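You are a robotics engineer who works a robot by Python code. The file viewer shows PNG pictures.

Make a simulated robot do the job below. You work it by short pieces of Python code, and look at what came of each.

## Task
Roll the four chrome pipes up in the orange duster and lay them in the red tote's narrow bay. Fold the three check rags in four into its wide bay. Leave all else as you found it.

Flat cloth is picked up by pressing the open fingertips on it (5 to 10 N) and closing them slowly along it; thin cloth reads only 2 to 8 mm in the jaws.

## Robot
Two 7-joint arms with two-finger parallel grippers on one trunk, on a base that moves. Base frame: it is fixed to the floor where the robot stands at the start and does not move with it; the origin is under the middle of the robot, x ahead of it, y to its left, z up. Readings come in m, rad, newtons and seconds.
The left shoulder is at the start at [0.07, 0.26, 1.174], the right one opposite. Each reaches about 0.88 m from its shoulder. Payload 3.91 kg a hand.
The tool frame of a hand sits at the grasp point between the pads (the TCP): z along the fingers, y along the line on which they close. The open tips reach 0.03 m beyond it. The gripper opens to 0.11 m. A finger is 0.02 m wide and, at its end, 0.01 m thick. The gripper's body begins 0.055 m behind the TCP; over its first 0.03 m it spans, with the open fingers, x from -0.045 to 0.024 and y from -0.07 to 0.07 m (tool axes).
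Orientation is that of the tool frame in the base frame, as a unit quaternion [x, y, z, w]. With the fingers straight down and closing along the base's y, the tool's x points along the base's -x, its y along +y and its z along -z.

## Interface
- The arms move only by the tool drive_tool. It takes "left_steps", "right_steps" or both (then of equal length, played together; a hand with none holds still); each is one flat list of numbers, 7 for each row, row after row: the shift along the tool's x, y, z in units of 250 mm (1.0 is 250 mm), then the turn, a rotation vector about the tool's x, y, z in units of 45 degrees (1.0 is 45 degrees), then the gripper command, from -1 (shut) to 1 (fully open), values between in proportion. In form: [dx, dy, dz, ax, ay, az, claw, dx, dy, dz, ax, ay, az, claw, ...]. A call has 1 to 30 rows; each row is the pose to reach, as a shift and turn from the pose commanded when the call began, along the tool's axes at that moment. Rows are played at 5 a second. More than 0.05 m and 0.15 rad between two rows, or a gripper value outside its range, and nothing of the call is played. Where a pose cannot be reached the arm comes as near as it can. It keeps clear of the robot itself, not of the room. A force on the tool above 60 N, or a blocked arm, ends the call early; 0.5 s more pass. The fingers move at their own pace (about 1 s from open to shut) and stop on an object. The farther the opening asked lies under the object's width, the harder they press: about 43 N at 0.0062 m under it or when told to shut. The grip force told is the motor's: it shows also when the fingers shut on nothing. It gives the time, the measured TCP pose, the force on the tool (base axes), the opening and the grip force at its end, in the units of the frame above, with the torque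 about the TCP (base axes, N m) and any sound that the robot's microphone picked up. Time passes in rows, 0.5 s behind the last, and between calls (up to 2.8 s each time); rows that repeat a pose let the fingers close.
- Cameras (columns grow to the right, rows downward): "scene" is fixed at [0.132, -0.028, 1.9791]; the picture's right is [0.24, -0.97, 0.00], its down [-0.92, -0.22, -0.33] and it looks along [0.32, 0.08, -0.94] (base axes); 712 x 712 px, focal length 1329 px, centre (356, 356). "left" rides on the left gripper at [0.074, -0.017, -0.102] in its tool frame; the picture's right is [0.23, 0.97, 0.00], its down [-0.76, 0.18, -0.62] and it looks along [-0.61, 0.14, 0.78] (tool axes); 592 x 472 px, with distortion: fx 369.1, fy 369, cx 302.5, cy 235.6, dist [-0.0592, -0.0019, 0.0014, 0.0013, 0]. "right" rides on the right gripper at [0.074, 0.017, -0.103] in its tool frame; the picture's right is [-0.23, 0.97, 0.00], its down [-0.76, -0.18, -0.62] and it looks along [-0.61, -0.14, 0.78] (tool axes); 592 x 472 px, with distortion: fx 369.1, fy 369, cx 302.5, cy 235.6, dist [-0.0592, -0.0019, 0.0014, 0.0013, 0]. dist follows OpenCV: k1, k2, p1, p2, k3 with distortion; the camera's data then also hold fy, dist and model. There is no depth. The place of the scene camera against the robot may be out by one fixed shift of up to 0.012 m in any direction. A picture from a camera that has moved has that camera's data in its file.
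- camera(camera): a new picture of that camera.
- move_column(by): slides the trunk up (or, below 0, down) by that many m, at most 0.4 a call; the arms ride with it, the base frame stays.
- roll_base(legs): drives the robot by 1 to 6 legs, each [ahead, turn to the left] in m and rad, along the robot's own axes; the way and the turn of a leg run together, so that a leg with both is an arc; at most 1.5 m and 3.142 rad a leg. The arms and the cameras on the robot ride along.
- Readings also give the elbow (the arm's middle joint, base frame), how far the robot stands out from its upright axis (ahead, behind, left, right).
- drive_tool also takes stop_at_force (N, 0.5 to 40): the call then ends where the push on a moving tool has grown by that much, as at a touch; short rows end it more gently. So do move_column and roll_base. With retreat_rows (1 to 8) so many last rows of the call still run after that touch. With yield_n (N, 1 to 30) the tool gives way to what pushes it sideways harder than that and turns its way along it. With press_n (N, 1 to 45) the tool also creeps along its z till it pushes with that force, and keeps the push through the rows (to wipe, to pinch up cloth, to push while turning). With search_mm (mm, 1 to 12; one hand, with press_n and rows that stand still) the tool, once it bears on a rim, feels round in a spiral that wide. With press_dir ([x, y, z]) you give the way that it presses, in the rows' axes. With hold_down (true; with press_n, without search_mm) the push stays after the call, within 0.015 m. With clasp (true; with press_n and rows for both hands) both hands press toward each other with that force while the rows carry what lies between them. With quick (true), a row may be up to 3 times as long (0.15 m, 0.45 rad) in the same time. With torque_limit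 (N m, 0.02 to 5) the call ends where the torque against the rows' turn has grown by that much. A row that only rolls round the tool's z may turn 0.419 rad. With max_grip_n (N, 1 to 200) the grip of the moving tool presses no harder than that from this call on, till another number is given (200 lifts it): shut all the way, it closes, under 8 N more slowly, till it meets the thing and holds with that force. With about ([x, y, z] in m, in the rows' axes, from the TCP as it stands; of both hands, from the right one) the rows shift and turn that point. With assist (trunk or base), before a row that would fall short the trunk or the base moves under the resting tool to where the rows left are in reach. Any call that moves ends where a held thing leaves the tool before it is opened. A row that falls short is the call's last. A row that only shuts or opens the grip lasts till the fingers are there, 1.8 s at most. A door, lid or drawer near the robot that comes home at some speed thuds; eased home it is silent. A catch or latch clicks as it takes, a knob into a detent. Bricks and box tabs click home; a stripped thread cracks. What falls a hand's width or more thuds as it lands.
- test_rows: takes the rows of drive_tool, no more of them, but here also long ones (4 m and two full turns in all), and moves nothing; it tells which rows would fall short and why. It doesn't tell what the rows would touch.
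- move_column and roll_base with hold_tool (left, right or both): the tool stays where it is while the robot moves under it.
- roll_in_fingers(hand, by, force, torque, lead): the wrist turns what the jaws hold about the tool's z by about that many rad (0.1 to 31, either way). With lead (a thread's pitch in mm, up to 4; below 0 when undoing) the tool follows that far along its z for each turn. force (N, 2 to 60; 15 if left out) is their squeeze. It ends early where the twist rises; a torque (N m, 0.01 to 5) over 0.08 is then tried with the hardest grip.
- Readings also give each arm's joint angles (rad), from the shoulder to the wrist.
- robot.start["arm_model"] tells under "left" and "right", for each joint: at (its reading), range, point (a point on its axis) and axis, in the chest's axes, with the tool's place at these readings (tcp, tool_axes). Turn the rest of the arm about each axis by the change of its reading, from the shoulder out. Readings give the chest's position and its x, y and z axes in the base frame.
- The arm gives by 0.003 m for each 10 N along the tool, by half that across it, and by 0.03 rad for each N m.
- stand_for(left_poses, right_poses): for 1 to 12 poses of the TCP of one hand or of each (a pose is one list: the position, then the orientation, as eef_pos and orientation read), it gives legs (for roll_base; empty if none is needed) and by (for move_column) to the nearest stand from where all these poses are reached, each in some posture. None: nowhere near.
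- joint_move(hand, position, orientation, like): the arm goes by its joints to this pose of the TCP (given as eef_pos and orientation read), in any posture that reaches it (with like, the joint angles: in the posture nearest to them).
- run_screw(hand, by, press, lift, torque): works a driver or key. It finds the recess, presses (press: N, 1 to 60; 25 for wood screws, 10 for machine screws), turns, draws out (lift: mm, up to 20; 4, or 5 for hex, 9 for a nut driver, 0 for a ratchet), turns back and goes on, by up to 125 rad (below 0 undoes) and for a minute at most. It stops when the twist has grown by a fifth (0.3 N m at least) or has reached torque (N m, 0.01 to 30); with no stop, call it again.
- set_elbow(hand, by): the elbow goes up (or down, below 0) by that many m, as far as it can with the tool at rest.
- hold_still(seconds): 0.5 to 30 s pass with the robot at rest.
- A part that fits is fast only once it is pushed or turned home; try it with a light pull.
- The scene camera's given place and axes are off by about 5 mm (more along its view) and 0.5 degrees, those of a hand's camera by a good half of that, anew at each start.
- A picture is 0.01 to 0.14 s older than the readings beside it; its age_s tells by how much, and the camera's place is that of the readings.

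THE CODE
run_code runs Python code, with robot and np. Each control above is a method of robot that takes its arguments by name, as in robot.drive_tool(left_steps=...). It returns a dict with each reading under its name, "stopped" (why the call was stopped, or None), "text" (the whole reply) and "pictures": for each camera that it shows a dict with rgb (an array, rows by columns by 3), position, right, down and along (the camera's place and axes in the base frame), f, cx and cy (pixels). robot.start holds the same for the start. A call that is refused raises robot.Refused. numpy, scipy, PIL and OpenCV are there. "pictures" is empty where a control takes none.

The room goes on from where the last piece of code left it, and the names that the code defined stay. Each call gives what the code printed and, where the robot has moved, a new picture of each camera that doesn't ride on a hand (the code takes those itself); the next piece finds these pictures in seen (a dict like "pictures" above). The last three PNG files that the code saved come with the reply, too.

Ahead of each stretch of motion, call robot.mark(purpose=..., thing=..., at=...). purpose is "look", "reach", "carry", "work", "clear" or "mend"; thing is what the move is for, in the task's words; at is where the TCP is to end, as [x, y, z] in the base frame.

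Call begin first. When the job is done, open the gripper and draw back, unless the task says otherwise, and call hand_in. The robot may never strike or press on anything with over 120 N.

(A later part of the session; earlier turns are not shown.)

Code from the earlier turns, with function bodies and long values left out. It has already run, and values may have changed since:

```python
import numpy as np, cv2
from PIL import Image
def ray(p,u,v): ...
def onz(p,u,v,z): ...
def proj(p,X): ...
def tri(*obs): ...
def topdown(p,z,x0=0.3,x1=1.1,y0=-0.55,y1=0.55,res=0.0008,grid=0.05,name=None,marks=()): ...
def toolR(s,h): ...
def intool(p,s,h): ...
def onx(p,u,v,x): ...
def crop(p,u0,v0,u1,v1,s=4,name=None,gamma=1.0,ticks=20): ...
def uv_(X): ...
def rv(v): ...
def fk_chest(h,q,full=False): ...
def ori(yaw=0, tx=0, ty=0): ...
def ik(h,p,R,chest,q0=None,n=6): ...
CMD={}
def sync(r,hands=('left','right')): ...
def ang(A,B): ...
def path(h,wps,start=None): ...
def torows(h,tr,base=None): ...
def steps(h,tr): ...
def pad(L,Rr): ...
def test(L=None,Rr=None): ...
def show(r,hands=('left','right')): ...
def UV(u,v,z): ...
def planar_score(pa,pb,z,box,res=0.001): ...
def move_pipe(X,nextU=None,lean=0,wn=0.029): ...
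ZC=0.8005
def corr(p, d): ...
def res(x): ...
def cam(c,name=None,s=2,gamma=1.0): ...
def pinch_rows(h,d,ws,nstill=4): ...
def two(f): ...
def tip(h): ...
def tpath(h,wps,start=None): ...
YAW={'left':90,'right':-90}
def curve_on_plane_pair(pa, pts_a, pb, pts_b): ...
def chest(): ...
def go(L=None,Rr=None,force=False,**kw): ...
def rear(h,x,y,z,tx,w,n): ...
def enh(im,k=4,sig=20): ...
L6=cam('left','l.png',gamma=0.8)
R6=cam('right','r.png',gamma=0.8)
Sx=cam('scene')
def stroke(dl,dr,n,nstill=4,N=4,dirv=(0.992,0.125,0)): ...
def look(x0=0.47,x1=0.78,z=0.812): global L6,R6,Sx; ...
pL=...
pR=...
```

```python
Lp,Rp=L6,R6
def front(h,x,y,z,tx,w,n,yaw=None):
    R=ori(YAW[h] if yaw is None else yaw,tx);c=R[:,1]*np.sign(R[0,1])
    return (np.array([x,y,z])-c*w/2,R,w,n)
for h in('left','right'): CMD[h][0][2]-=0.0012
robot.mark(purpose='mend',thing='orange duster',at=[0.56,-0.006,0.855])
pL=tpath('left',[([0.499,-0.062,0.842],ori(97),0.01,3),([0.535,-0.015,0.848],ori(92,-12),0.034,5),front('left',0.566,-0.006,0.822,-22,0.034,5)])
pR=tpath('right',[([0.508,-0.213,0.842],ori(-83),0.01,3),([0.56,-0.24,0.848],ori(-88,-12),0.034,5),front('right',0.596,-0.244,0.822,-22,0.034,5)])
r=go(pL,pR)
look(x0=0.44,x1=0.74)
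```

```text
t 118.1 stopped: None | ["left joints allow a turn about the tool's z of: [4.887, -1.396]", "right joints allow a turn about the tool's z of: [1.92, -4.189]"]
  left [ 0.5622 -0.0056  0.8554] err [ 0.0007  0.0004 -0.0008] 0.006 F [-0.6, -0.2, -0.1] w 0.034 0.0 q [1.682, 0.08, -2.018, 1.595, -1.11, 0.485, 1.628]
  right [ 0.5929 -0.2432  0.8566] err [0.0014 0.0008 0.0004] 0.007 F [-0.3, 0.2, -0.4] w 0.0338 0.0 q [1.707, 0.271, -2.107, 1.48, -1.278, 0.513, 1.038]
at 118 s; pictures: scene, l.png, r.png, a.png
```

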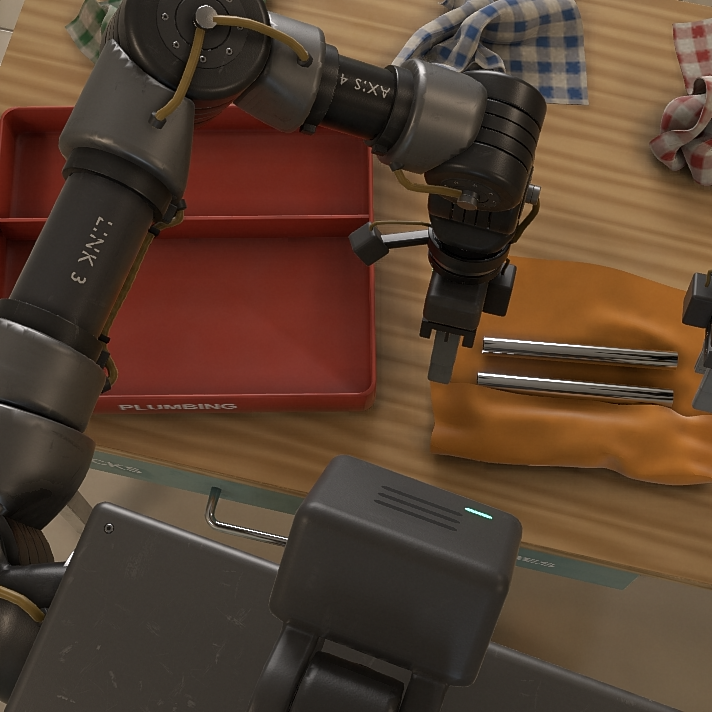

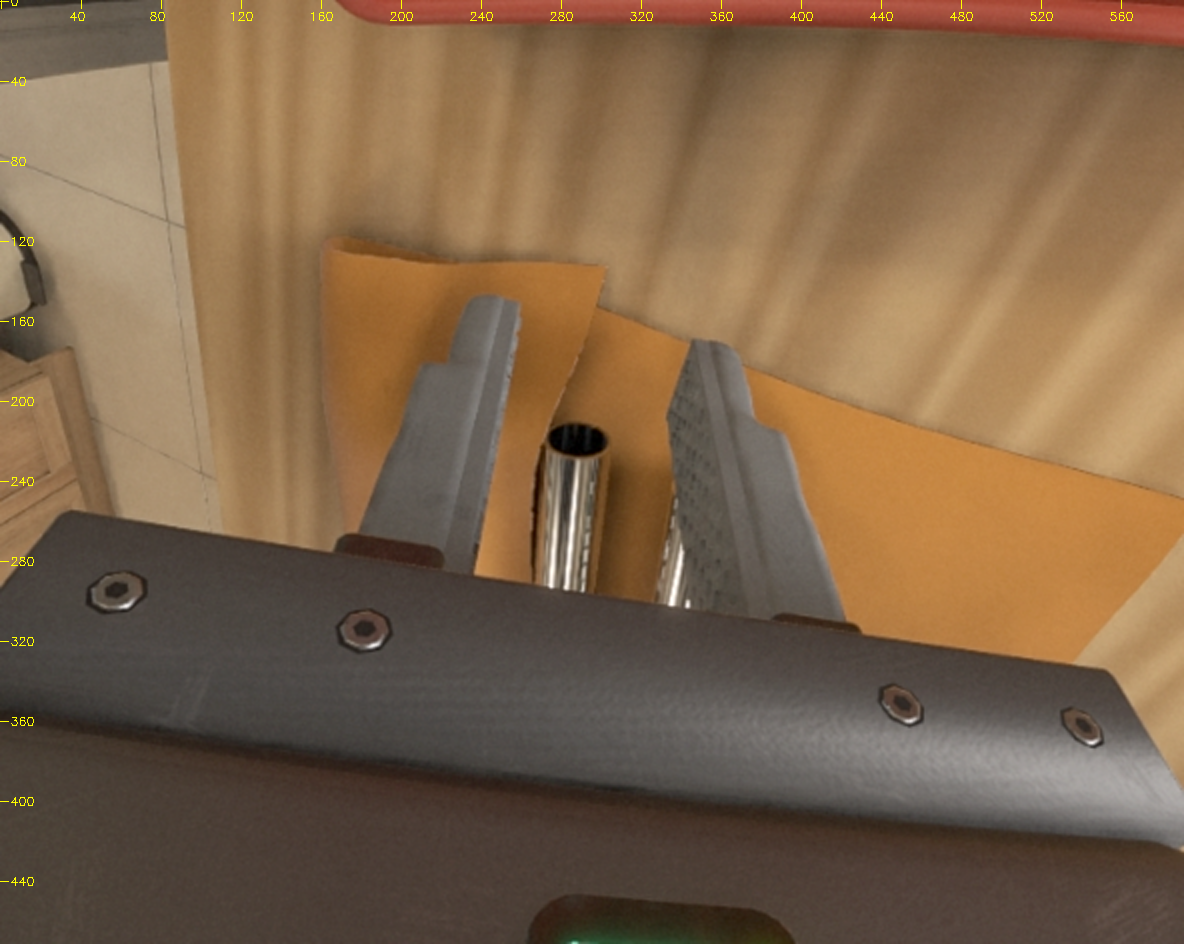

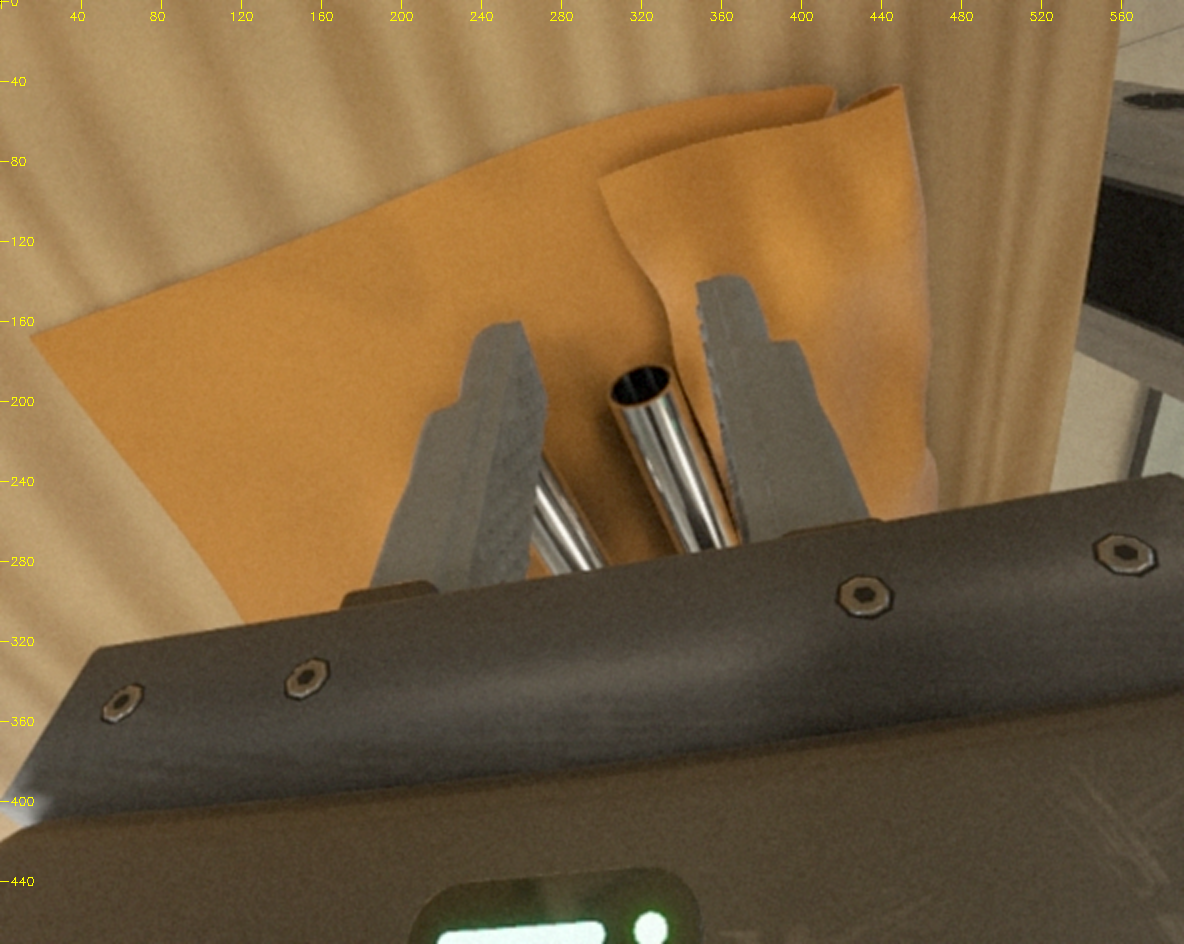

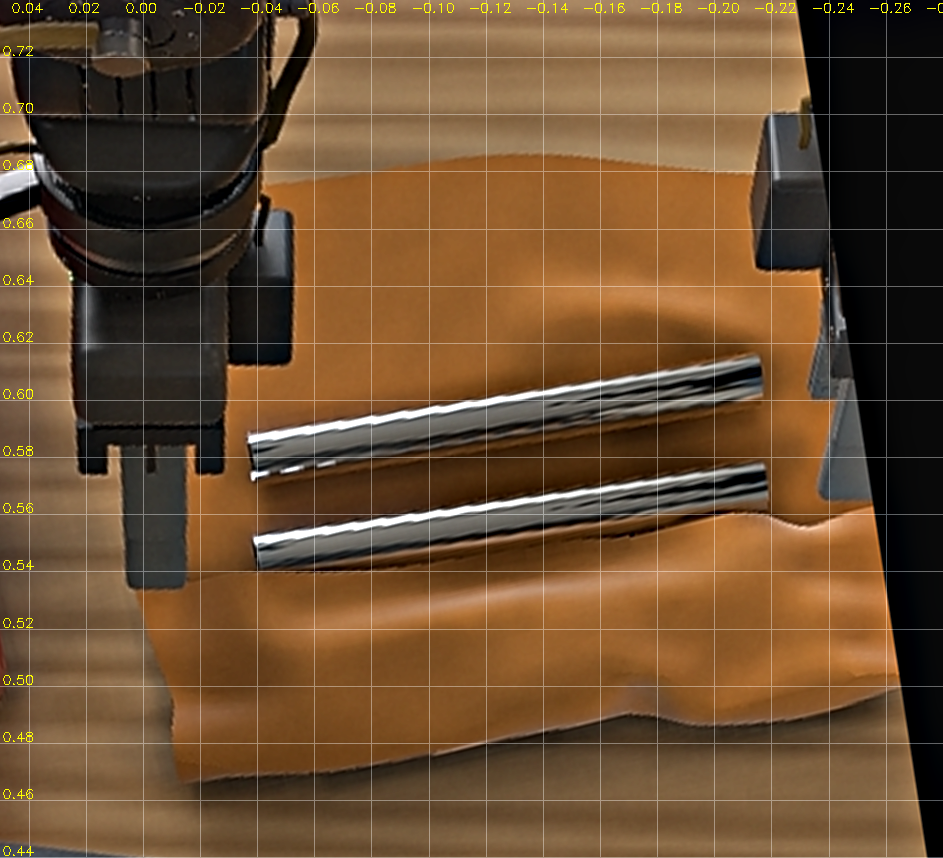

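```python
print('L corner',tri((Lp,464,52),(L6,301.5,132.5)),' R corner',tri((Rp,132,50),(R6,299,88)))
print('edge L');curve_on_plane_pair(Lp,[(456,80),(448,105),(438,132),(425,155),(400,193),(375,235)],L6,[(301.5,132.5),(297,152),(289,178),(280,200),(272,218),(268,245),(266,285)])
print('edge R');curve_on_plane_pair(Rp,[(142,75),(155,100),(172,125),(177,155),(183,190),(200,222),(222,250)],R6,[(299,88),(306,112),(320,135),(331,152),(336,180),(348,205),(358,232),(368,262)])
print('far corners',onz(R6,15,168,ZC),onz(L6,591,249,ZC))
```

```text
L corner (array([0.5383, 0.0017, 0.8001]), [0.0013, 0.0013])  R corner (array([ 0.569 , -0.2625,  0.7982]), [0.0034, 0.0034])
edge L
(456, 80) [ 0.5393 -0.009   0.806 ] 0.3
(448, 105) [ 0.54   -0.0178  0.81  ] 0.2
(438, 132) [ 0.5398 -0.0275  0.8155] 0.2
(425, 155) [ 0.539  -0.0371  0.818 ] 0.2
(400, 193) [ 0.5397 -0.0574  0.816 ] 0.2
(375, 235) [ 0.5424 -0.0844  0.8125] 0.2
edge R
(142, 75) [ 0.5673 -0.2504  0.8025] 0.4
(155, 100) [ 0.5645 -0.2409  0.8045] 0.4
(172, 125) [ 0.5615 -0.2293  0.8025] 0.3
(177, 155) [ 0.5622 -0.2169  0.8055] 0.2
(183, 190) [ 0.5614 -0.2037  0.813 ] 0.4
(200, 222) [ 0.5584 -0.186   0.813 ] 0.4
(222, 250) [ 0.554  -0.1636  0.8075] 0.1
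far corners [ 0.6857 -0.2762  0.8005] [0.6727 0.0033 0.8005]
at 118 s; pictures: none, as the robot has not moved
```

```python
sync(r)
pL=tpath('left',[front('left',0.556,-0.022,0.812,-22,0.04,3),front('left',0.549,-0.022,0.8062,-22,0.04,3),front('left',0.532,-0.022,0.8062,-22,0.04,4),front('left',0.525,-0.022,0.812,-22,0.04,3)])
pR=tpath('right',[front('right',0.583,-0.243,0.81,-12,0.05,3),front('right',0.574,-0.243,0.8035,-12,0.05,3),front('right',0.552,-0.243,0.8035,-12,0.05,5),front('right',0.546,-0.243,0.807,-14,0.05,2)])
r=go(pL,pR)
L6=cam('left');R6=cam('right')
crop(L6,170,20,450,280,s=4,name='l.png',gamma=0.8);crop(R6,160,10,440,270,s=4,name='r.png',gamma=0.8)
```

```text
t 121.1 stopped: None | ["left joints allow a turn about the tool's z of: [5.061, -1.222]", "right joints allow a turn about the tool's z of: [1.571, -4.363]"]
  left [ 0.5181 -0.0222  0.8476] err [ 0.0004 -0.0002  0.0003] 0.004 F [-0.4, 0.1, -0.3] w 0.0398 0.1 q [1.646, 0.063, -1.962, 1.716, -1.107, 0.398, 1.761]
  right [ 0.5288 -0.2432  0.842 ] err [-0.0002 -0.0002 -0.0002] 0.007 F [0.0, 0.3, -0.2] w 0.0499 0.0 q [1.7, 0.422, -2.053, 1.908, -1.176, 0.211, 1.34]
at 121 s; pictures: scene, l.png, r.png
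```

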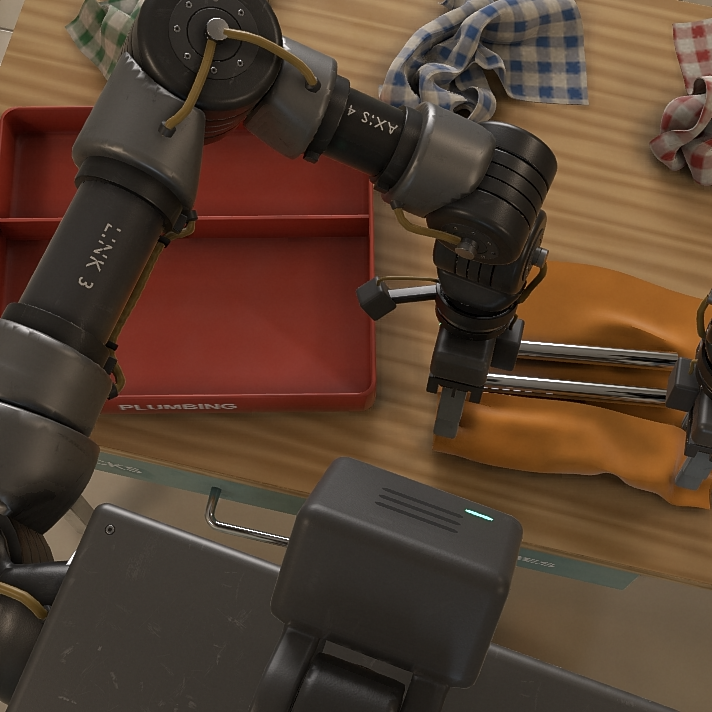

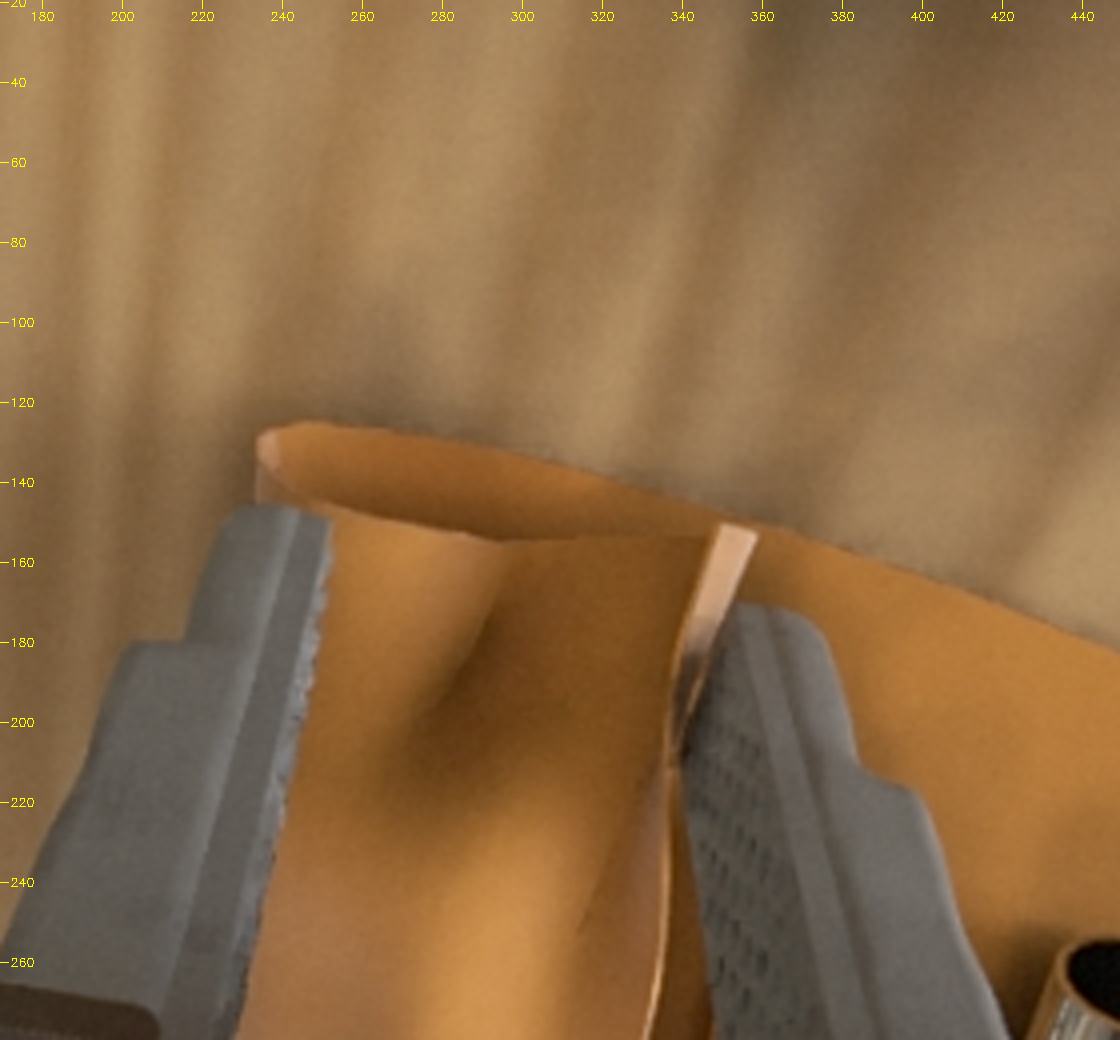

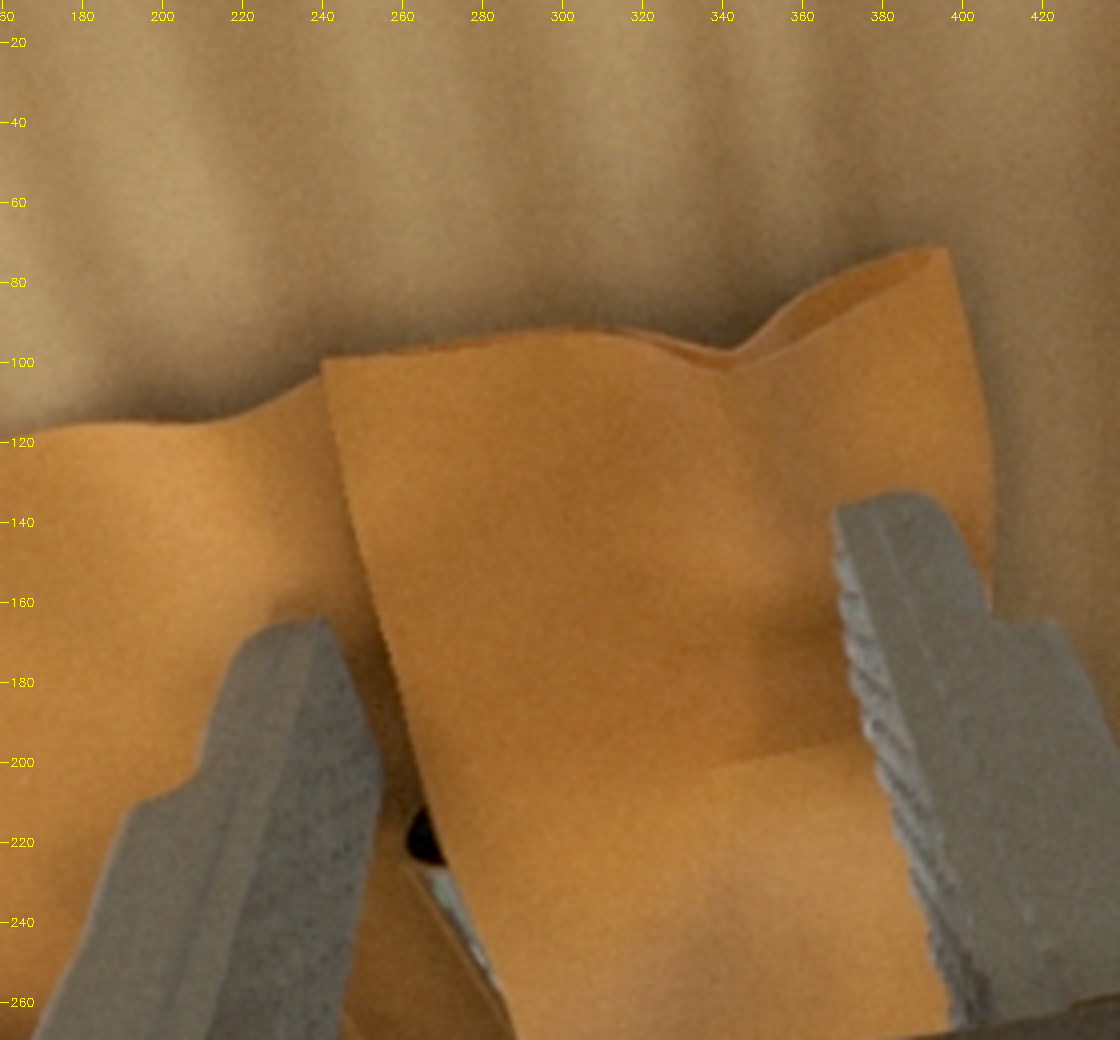

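```python
pL=tpath('left',[front('left',0.521,-0.022,0.815,-22,0.034,4),front('left',0.521,-0.022,0.820,-22,0.016,4),front('left',0.521,-0.022,0.820,-22,0.0,3)])
pR=tpath('right',[front('right',0.534,-0.243,0.8085,-20,0.044,4),front('right',0.527,-0.243,0.812,-22,0.04,4),front('right',0.524,-0.243,0.818,-22,0.03,3)])
r=go(pL,pR)
L6=cam('left');R6=cam('right')
crop(L6,170,20,450,280,s=4,name='l.png',gamma=0.8);crop(R6,160,10,440,270,s=4,name='r.png',gamma=0.8)
```

```text
t 124.2 stopped: None | ["left joints allow a turn about the tool's z of: [4.887, -1.396]", "right joints allow a turn about the tool's z of: [1.745, -4.363]"]
  left [ 0.5321 -0.0215  0.8478] err [-0.0001  0.0005 -0.    ] 0.003 F [-0.4, -0.4, 0.0] w 0.0016 26.1 q [1.651, 0.058, -1.972, 1.663, -1.115, 0.424, 1.714]
  right [ 0.5211 -0.2435  0.851 ] err [-0.0002 -0.0005 -0.0004] 0.005 F [-0.2, 0.1, -0.3] w 0.0295 0.1 q [1.7, 0.396, -2.053, 1.831, -1.225, 0.374, 1.286]
at 124 s; pictures: scene, l.png, r.png
```

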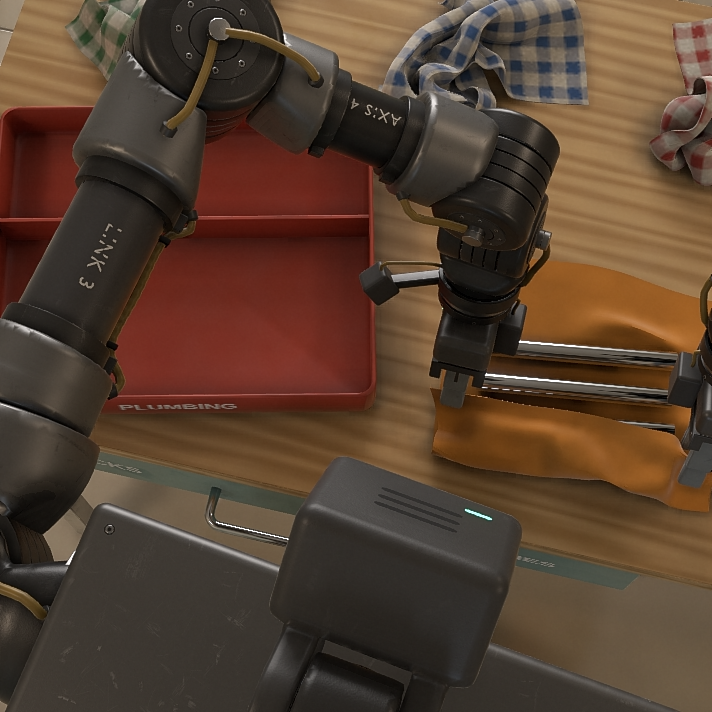

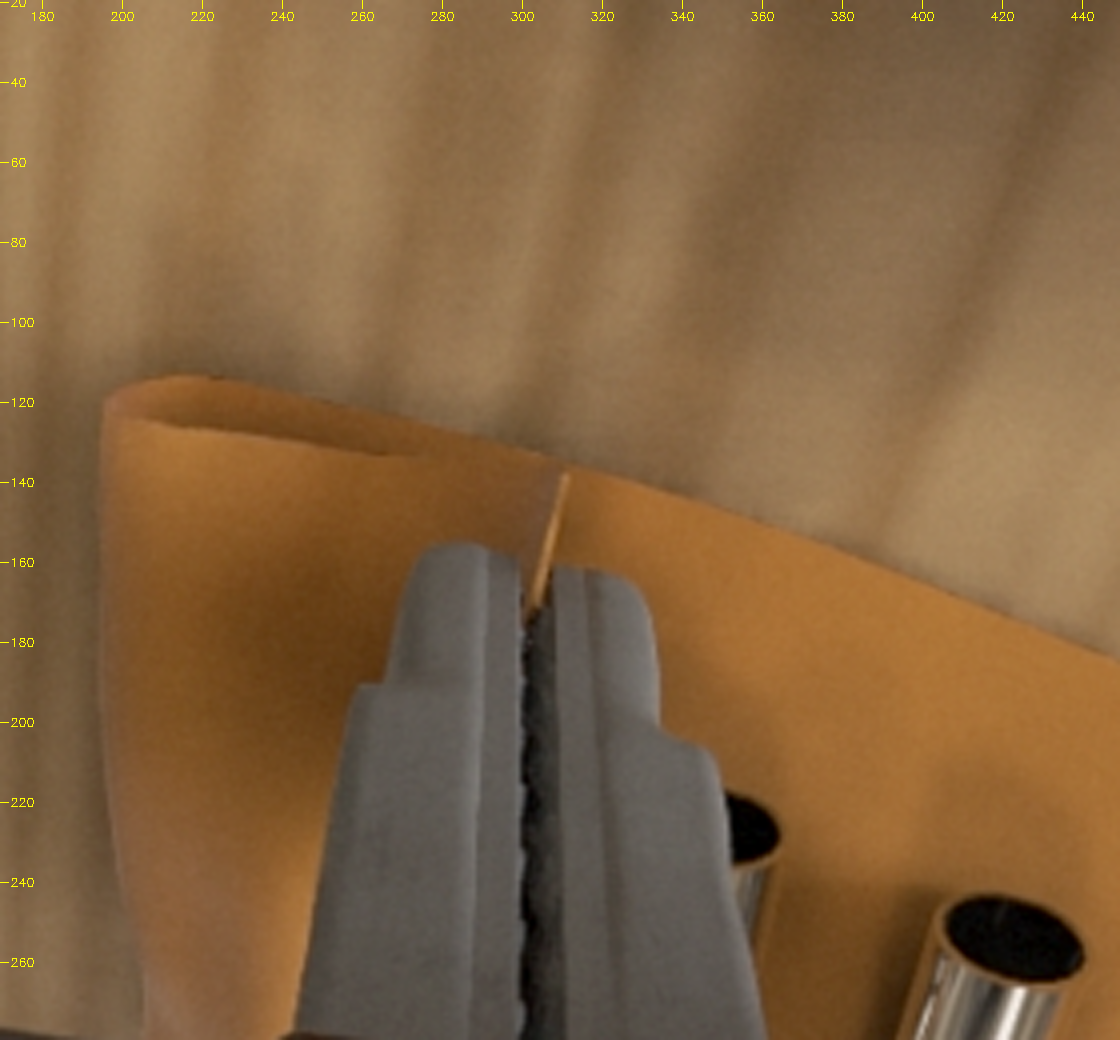

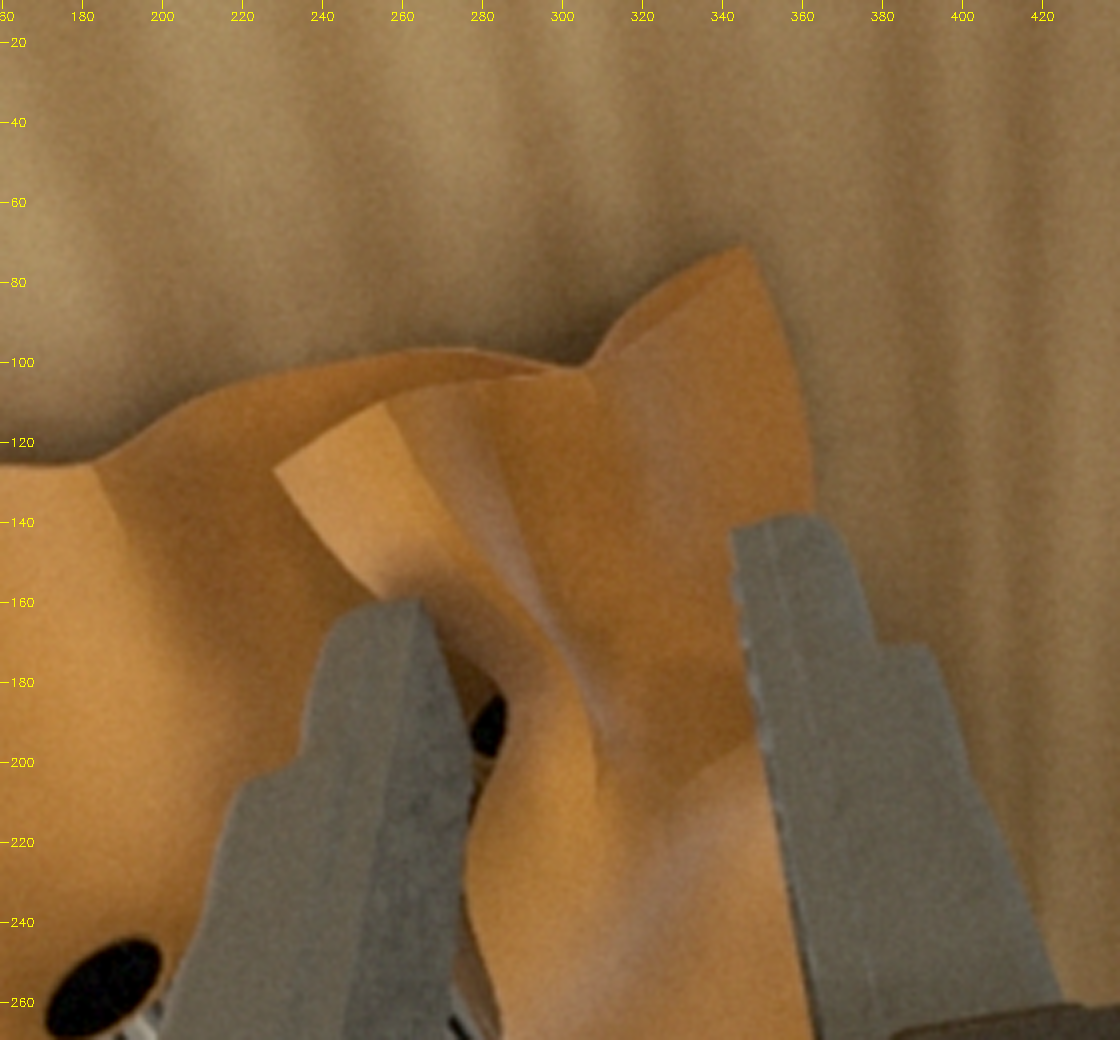

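```python
robot.mark(purpose='work',thing='chrome pipes',at=[0.56,-0.16,0.838])
Rg=ori(-82,0,14)
pL=tpath('left',[([0.520,-0.020,0.838],ori(90,-15),0.0,5)])
pR=tpath('right',[([0.525,-0.24,0.842],ori(-88,-14),0.02,3),([0.60,-0.17,0.84],Rg,0.0,7),([0.624,-0.15,0.8095],Rg,0.0,5),([0.612,-0.151,0.809],Rg,0.0,2),([0.578,-0.155,0.809],Rg,0.0,10)])
r=go(pL,pR)
look(x0=0.44,x1=0.74)
```

```text
t 129.9 stopped: None | ["left joints allow a turn about the tool's z of: [5.061, -1.222]", "right joints allow a turn about the tool's z of: [1.745, -4.363]"]
  left [ 0.528  -0.0193  0.8671] err [0.0002 0.0007 0.0001] 0.003 F [-0.6, 0.1, -0.1] w 0.0016 26.0 q [1.703, 0.068, -1.957, 1.796, -1.11, 0.302, 1.827]
  right [ 0.5782 -0.163   0.8381] err [ 0.0002 -0.0007 -0.    ] 0.01 F [0.8, 0.4, 0.2] w 0.0 10.2 q [1.618, 0.414, -1.958, 1.887, -0.962, -0.016, 1.203]
at 130 s; pictures: scene, l.png, r.png, a.png
```

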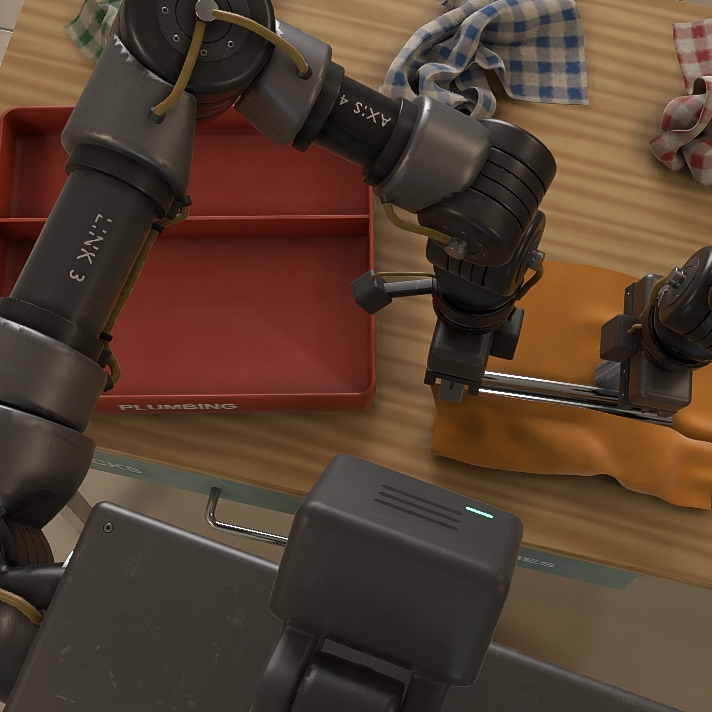

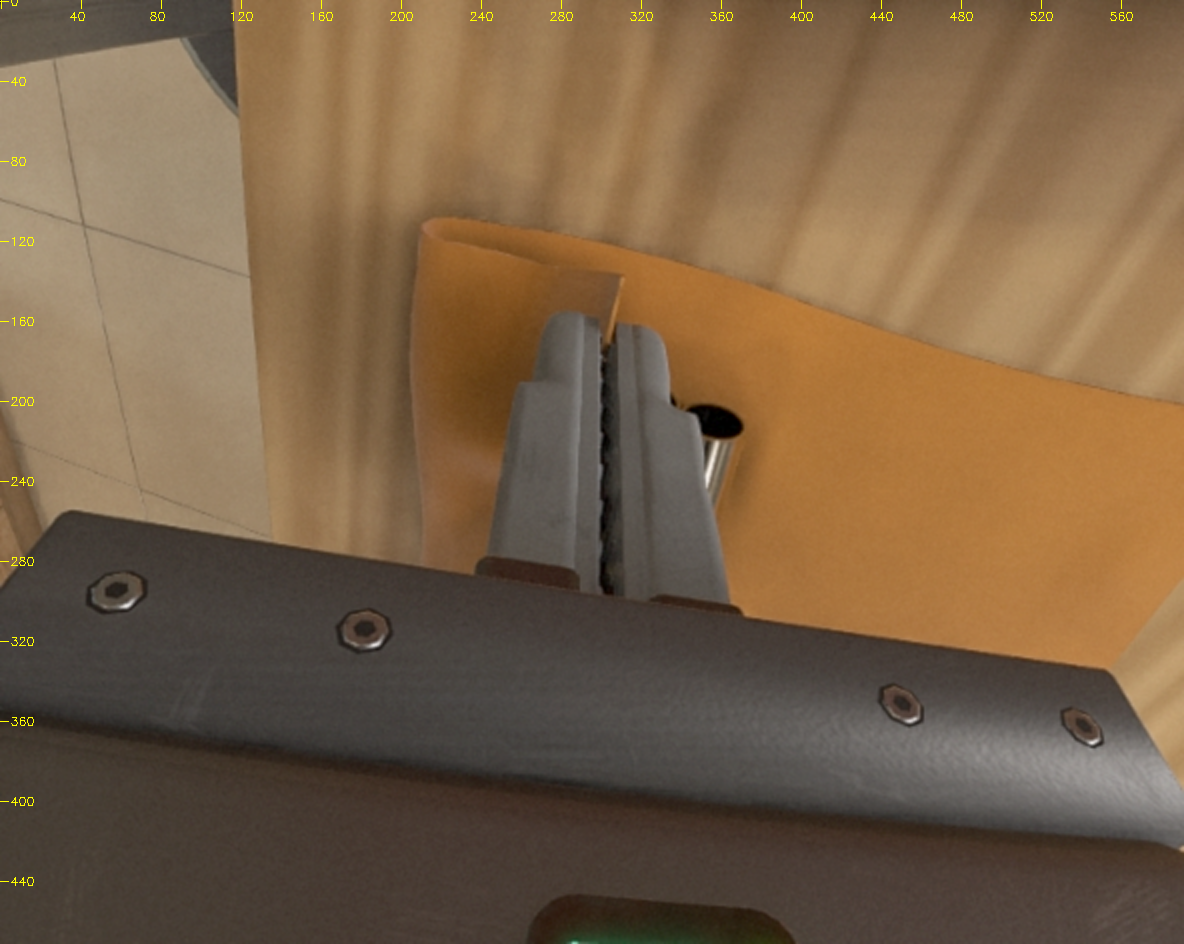

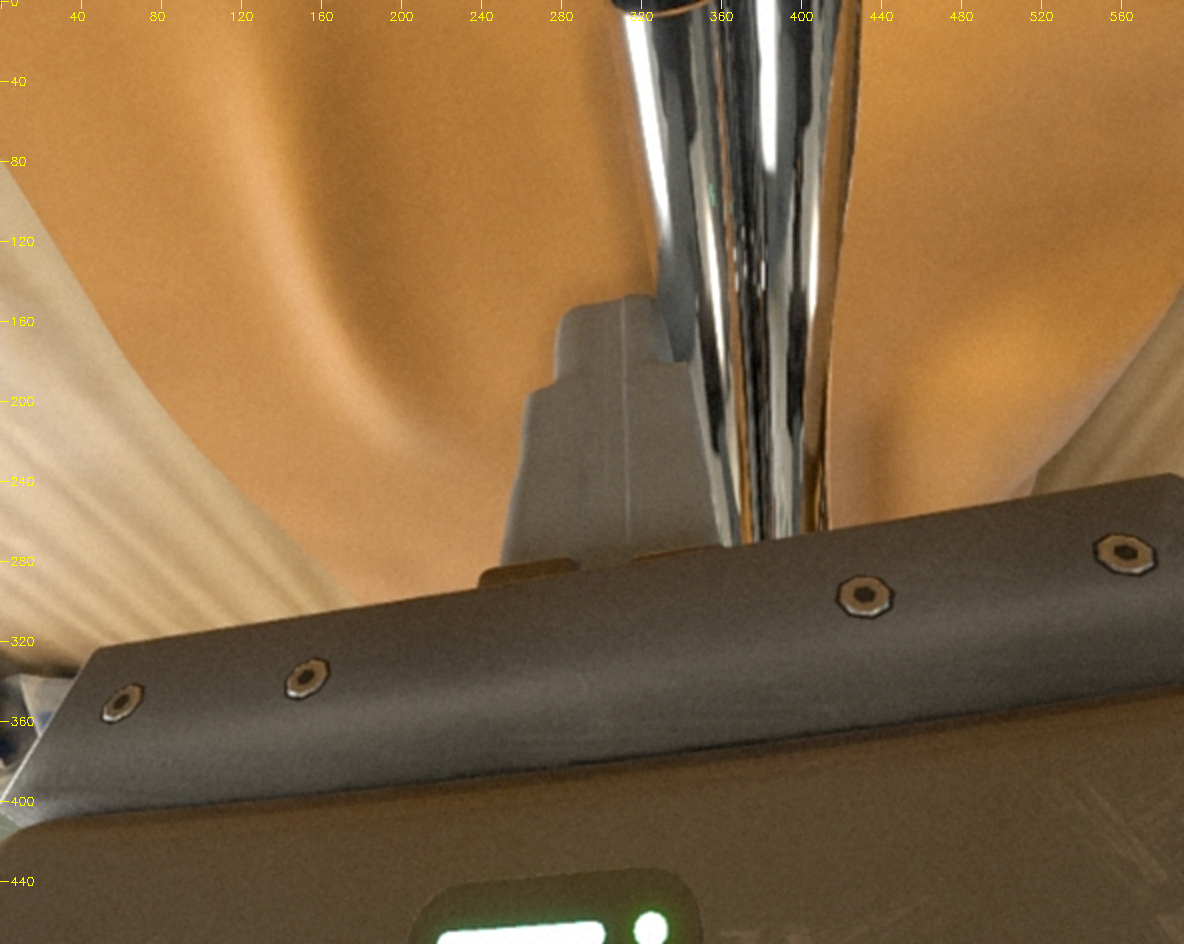

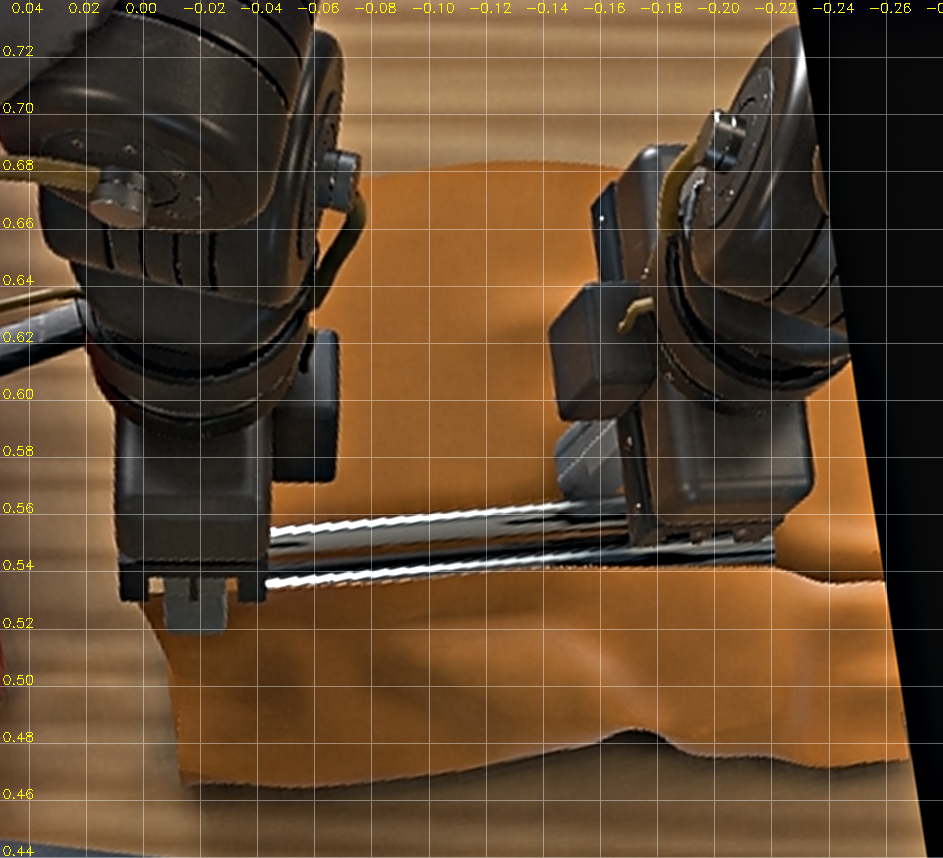

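```python
pR=tpath('right',[([0.566,-0.156,0.809],Rg,0.0,4)])
pR+=tpath('right',[([0.574,-0.16,0.828],Rg,0.01,3),([0.57,-0.22,0.842],ori(-86,-14,5),0.036,5),front('right',0.566,-0.238,0.824,-22,0.036,4)],start=pR[-1])
r=go(None,pR)
Rp=R6
look(x0=0.44,x1=0.74)
```

```text
t 133.4 stopped: None | ["right joints allow a turn about the tool's z of: [1.745, -4.363]"]
  right [ 0.5603 -0.2382  0.8588] err [-0.0002 -0.0002  0.0002] 0.009 F [-0.2, 0.2, -0.2] w 0.036 0.1 q [1.712, 0.332, -2.066, 1.655, -1.253, 0.456, 1.173]
at 133 s; pictures: scene, l.png, r.png, a.png
```

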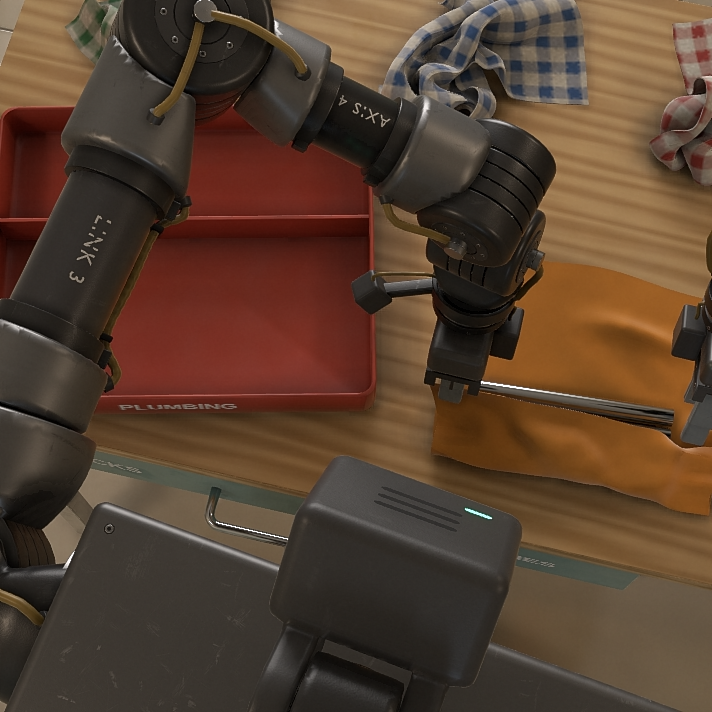

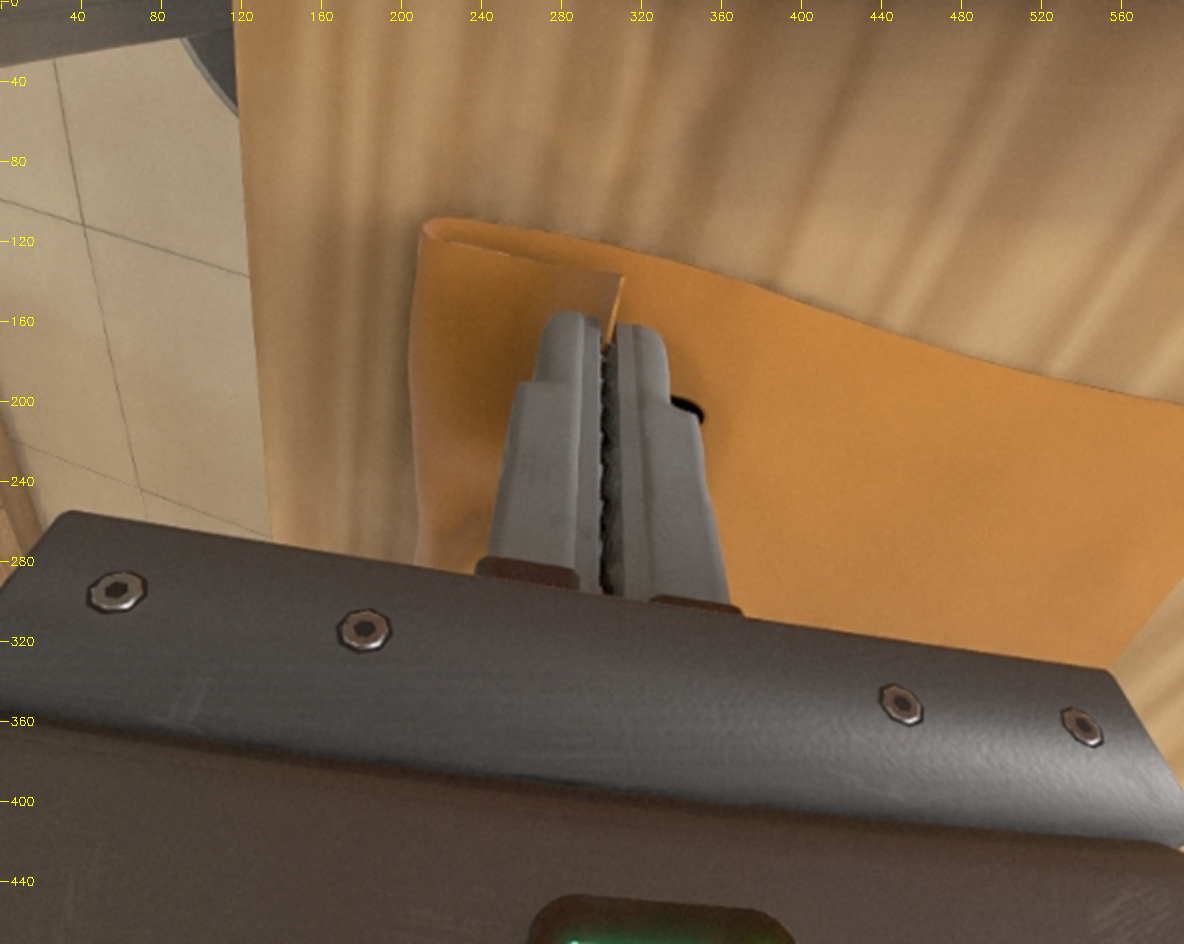

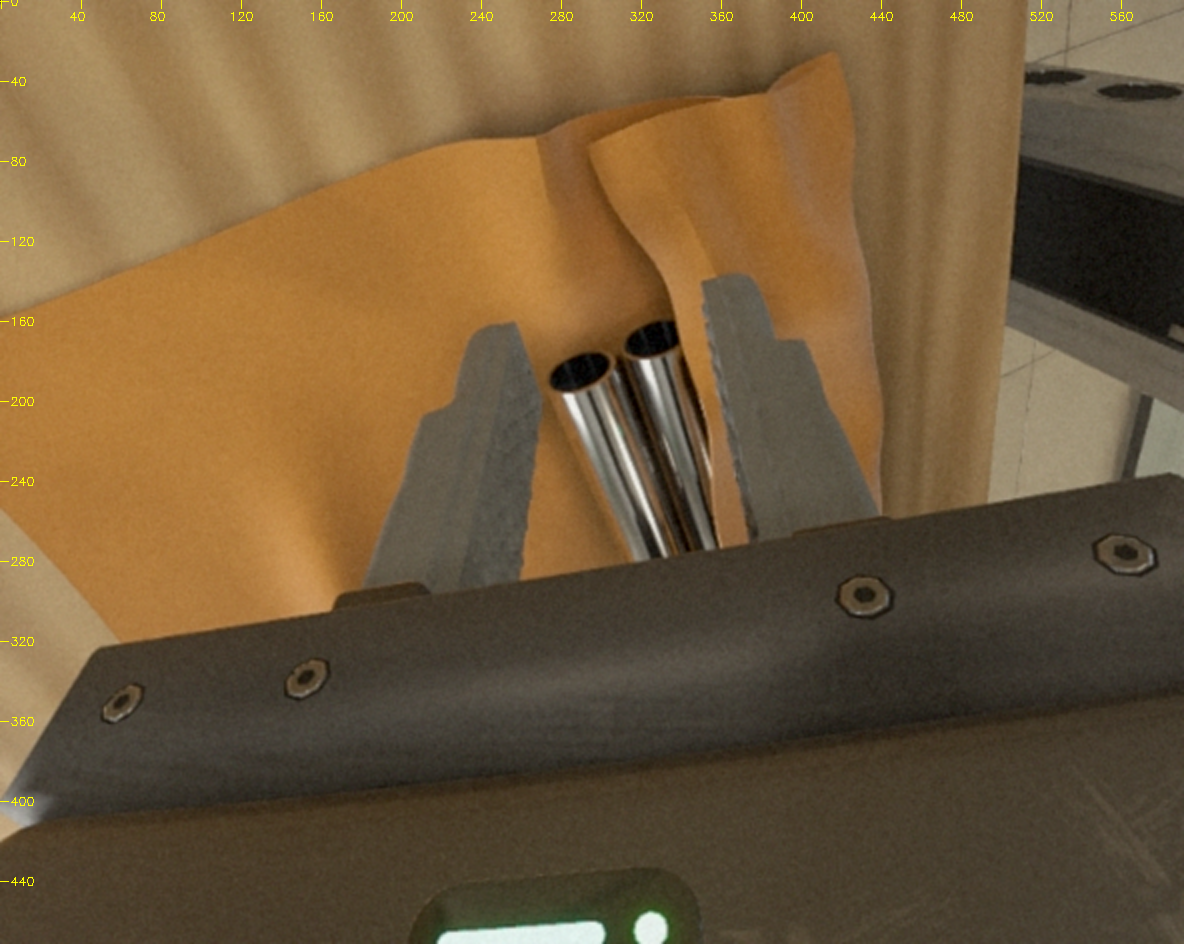

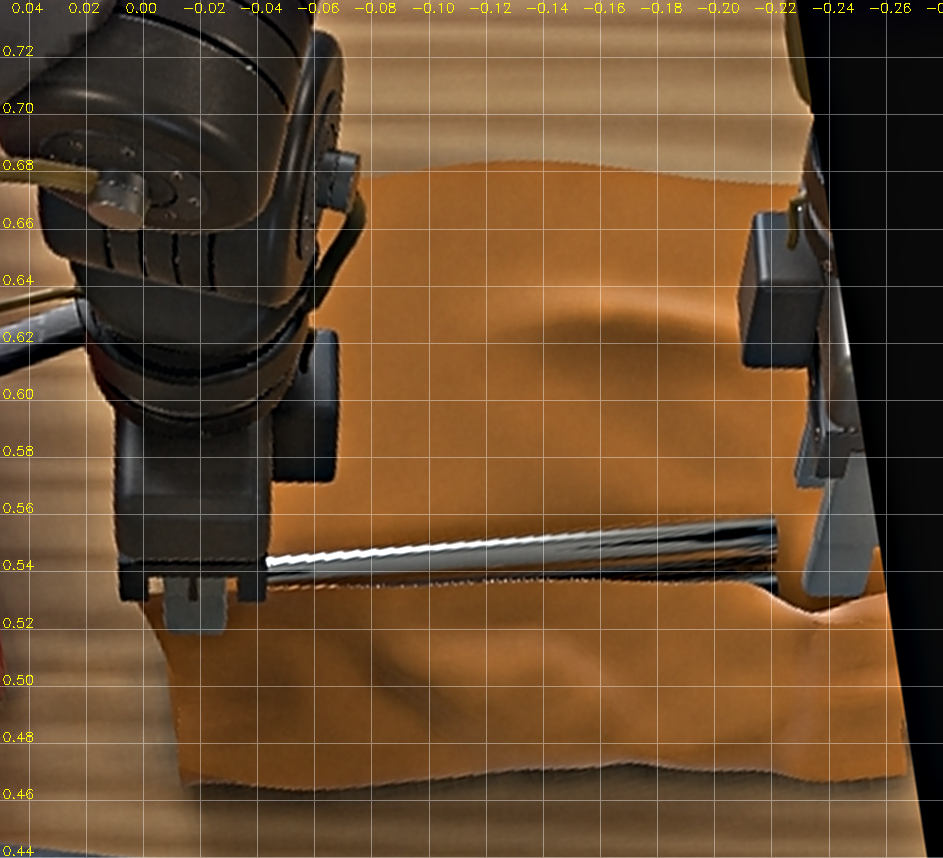

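```python
crop(Sx,620,390,712,480,s=9,name='a.png',gamma=0.7,ticks=10);crop(R6,250,40,400,240,s=5,name='r.png',gamma=0.8,ticks=10)
X=[[0.5365,-0.205,0.812],[0.534,-0.217,0.812],[0.529,-0.224,0.812],[0.526,-0.234,0.812],[0.528,-0.246,0.812],[0.5325,-0.26,0.812]]
eS=[tuple(q) for q in proj(Sx,X)];print(np.array(eS).round(1))
curve_on_plane_pair(R6,[(296,78),(303,98),(315,118),(328,135),(336,155),(344,182),(353,215),(357,250)],Sx,[(600,416)]+eS)
```

```text
[[652.1 428.9]
 [664.7 434.5]
 [671.4 441.3]
 [681.7 447. ]
 [695.2 447.9]
 [711.2 446.8]]
(296, 78) [ 0.5356 -0.2644  0.7985] 2.5
(303, 98) [ 0.5346 -0.255   0.7985] 0.1
(315, 118) [ 0.5314 -0.2444  0.7995] 0.2
(328, 135) [ 0.5287 -0.2363  0.8045] 0.0
(336, 155) [ 0.5288 -0.2278  0.81  ] 0.2
(344, 182) [ 0.5308 -0.2175  0.8185] 0.2
(353, 215) [ 0.532  -0.2023  0.825 ] 0.2
(357, 250) [ 0.5328 -0.1785  0.8235] 0.2
at 133 s; pictures: a.png, r.png
```

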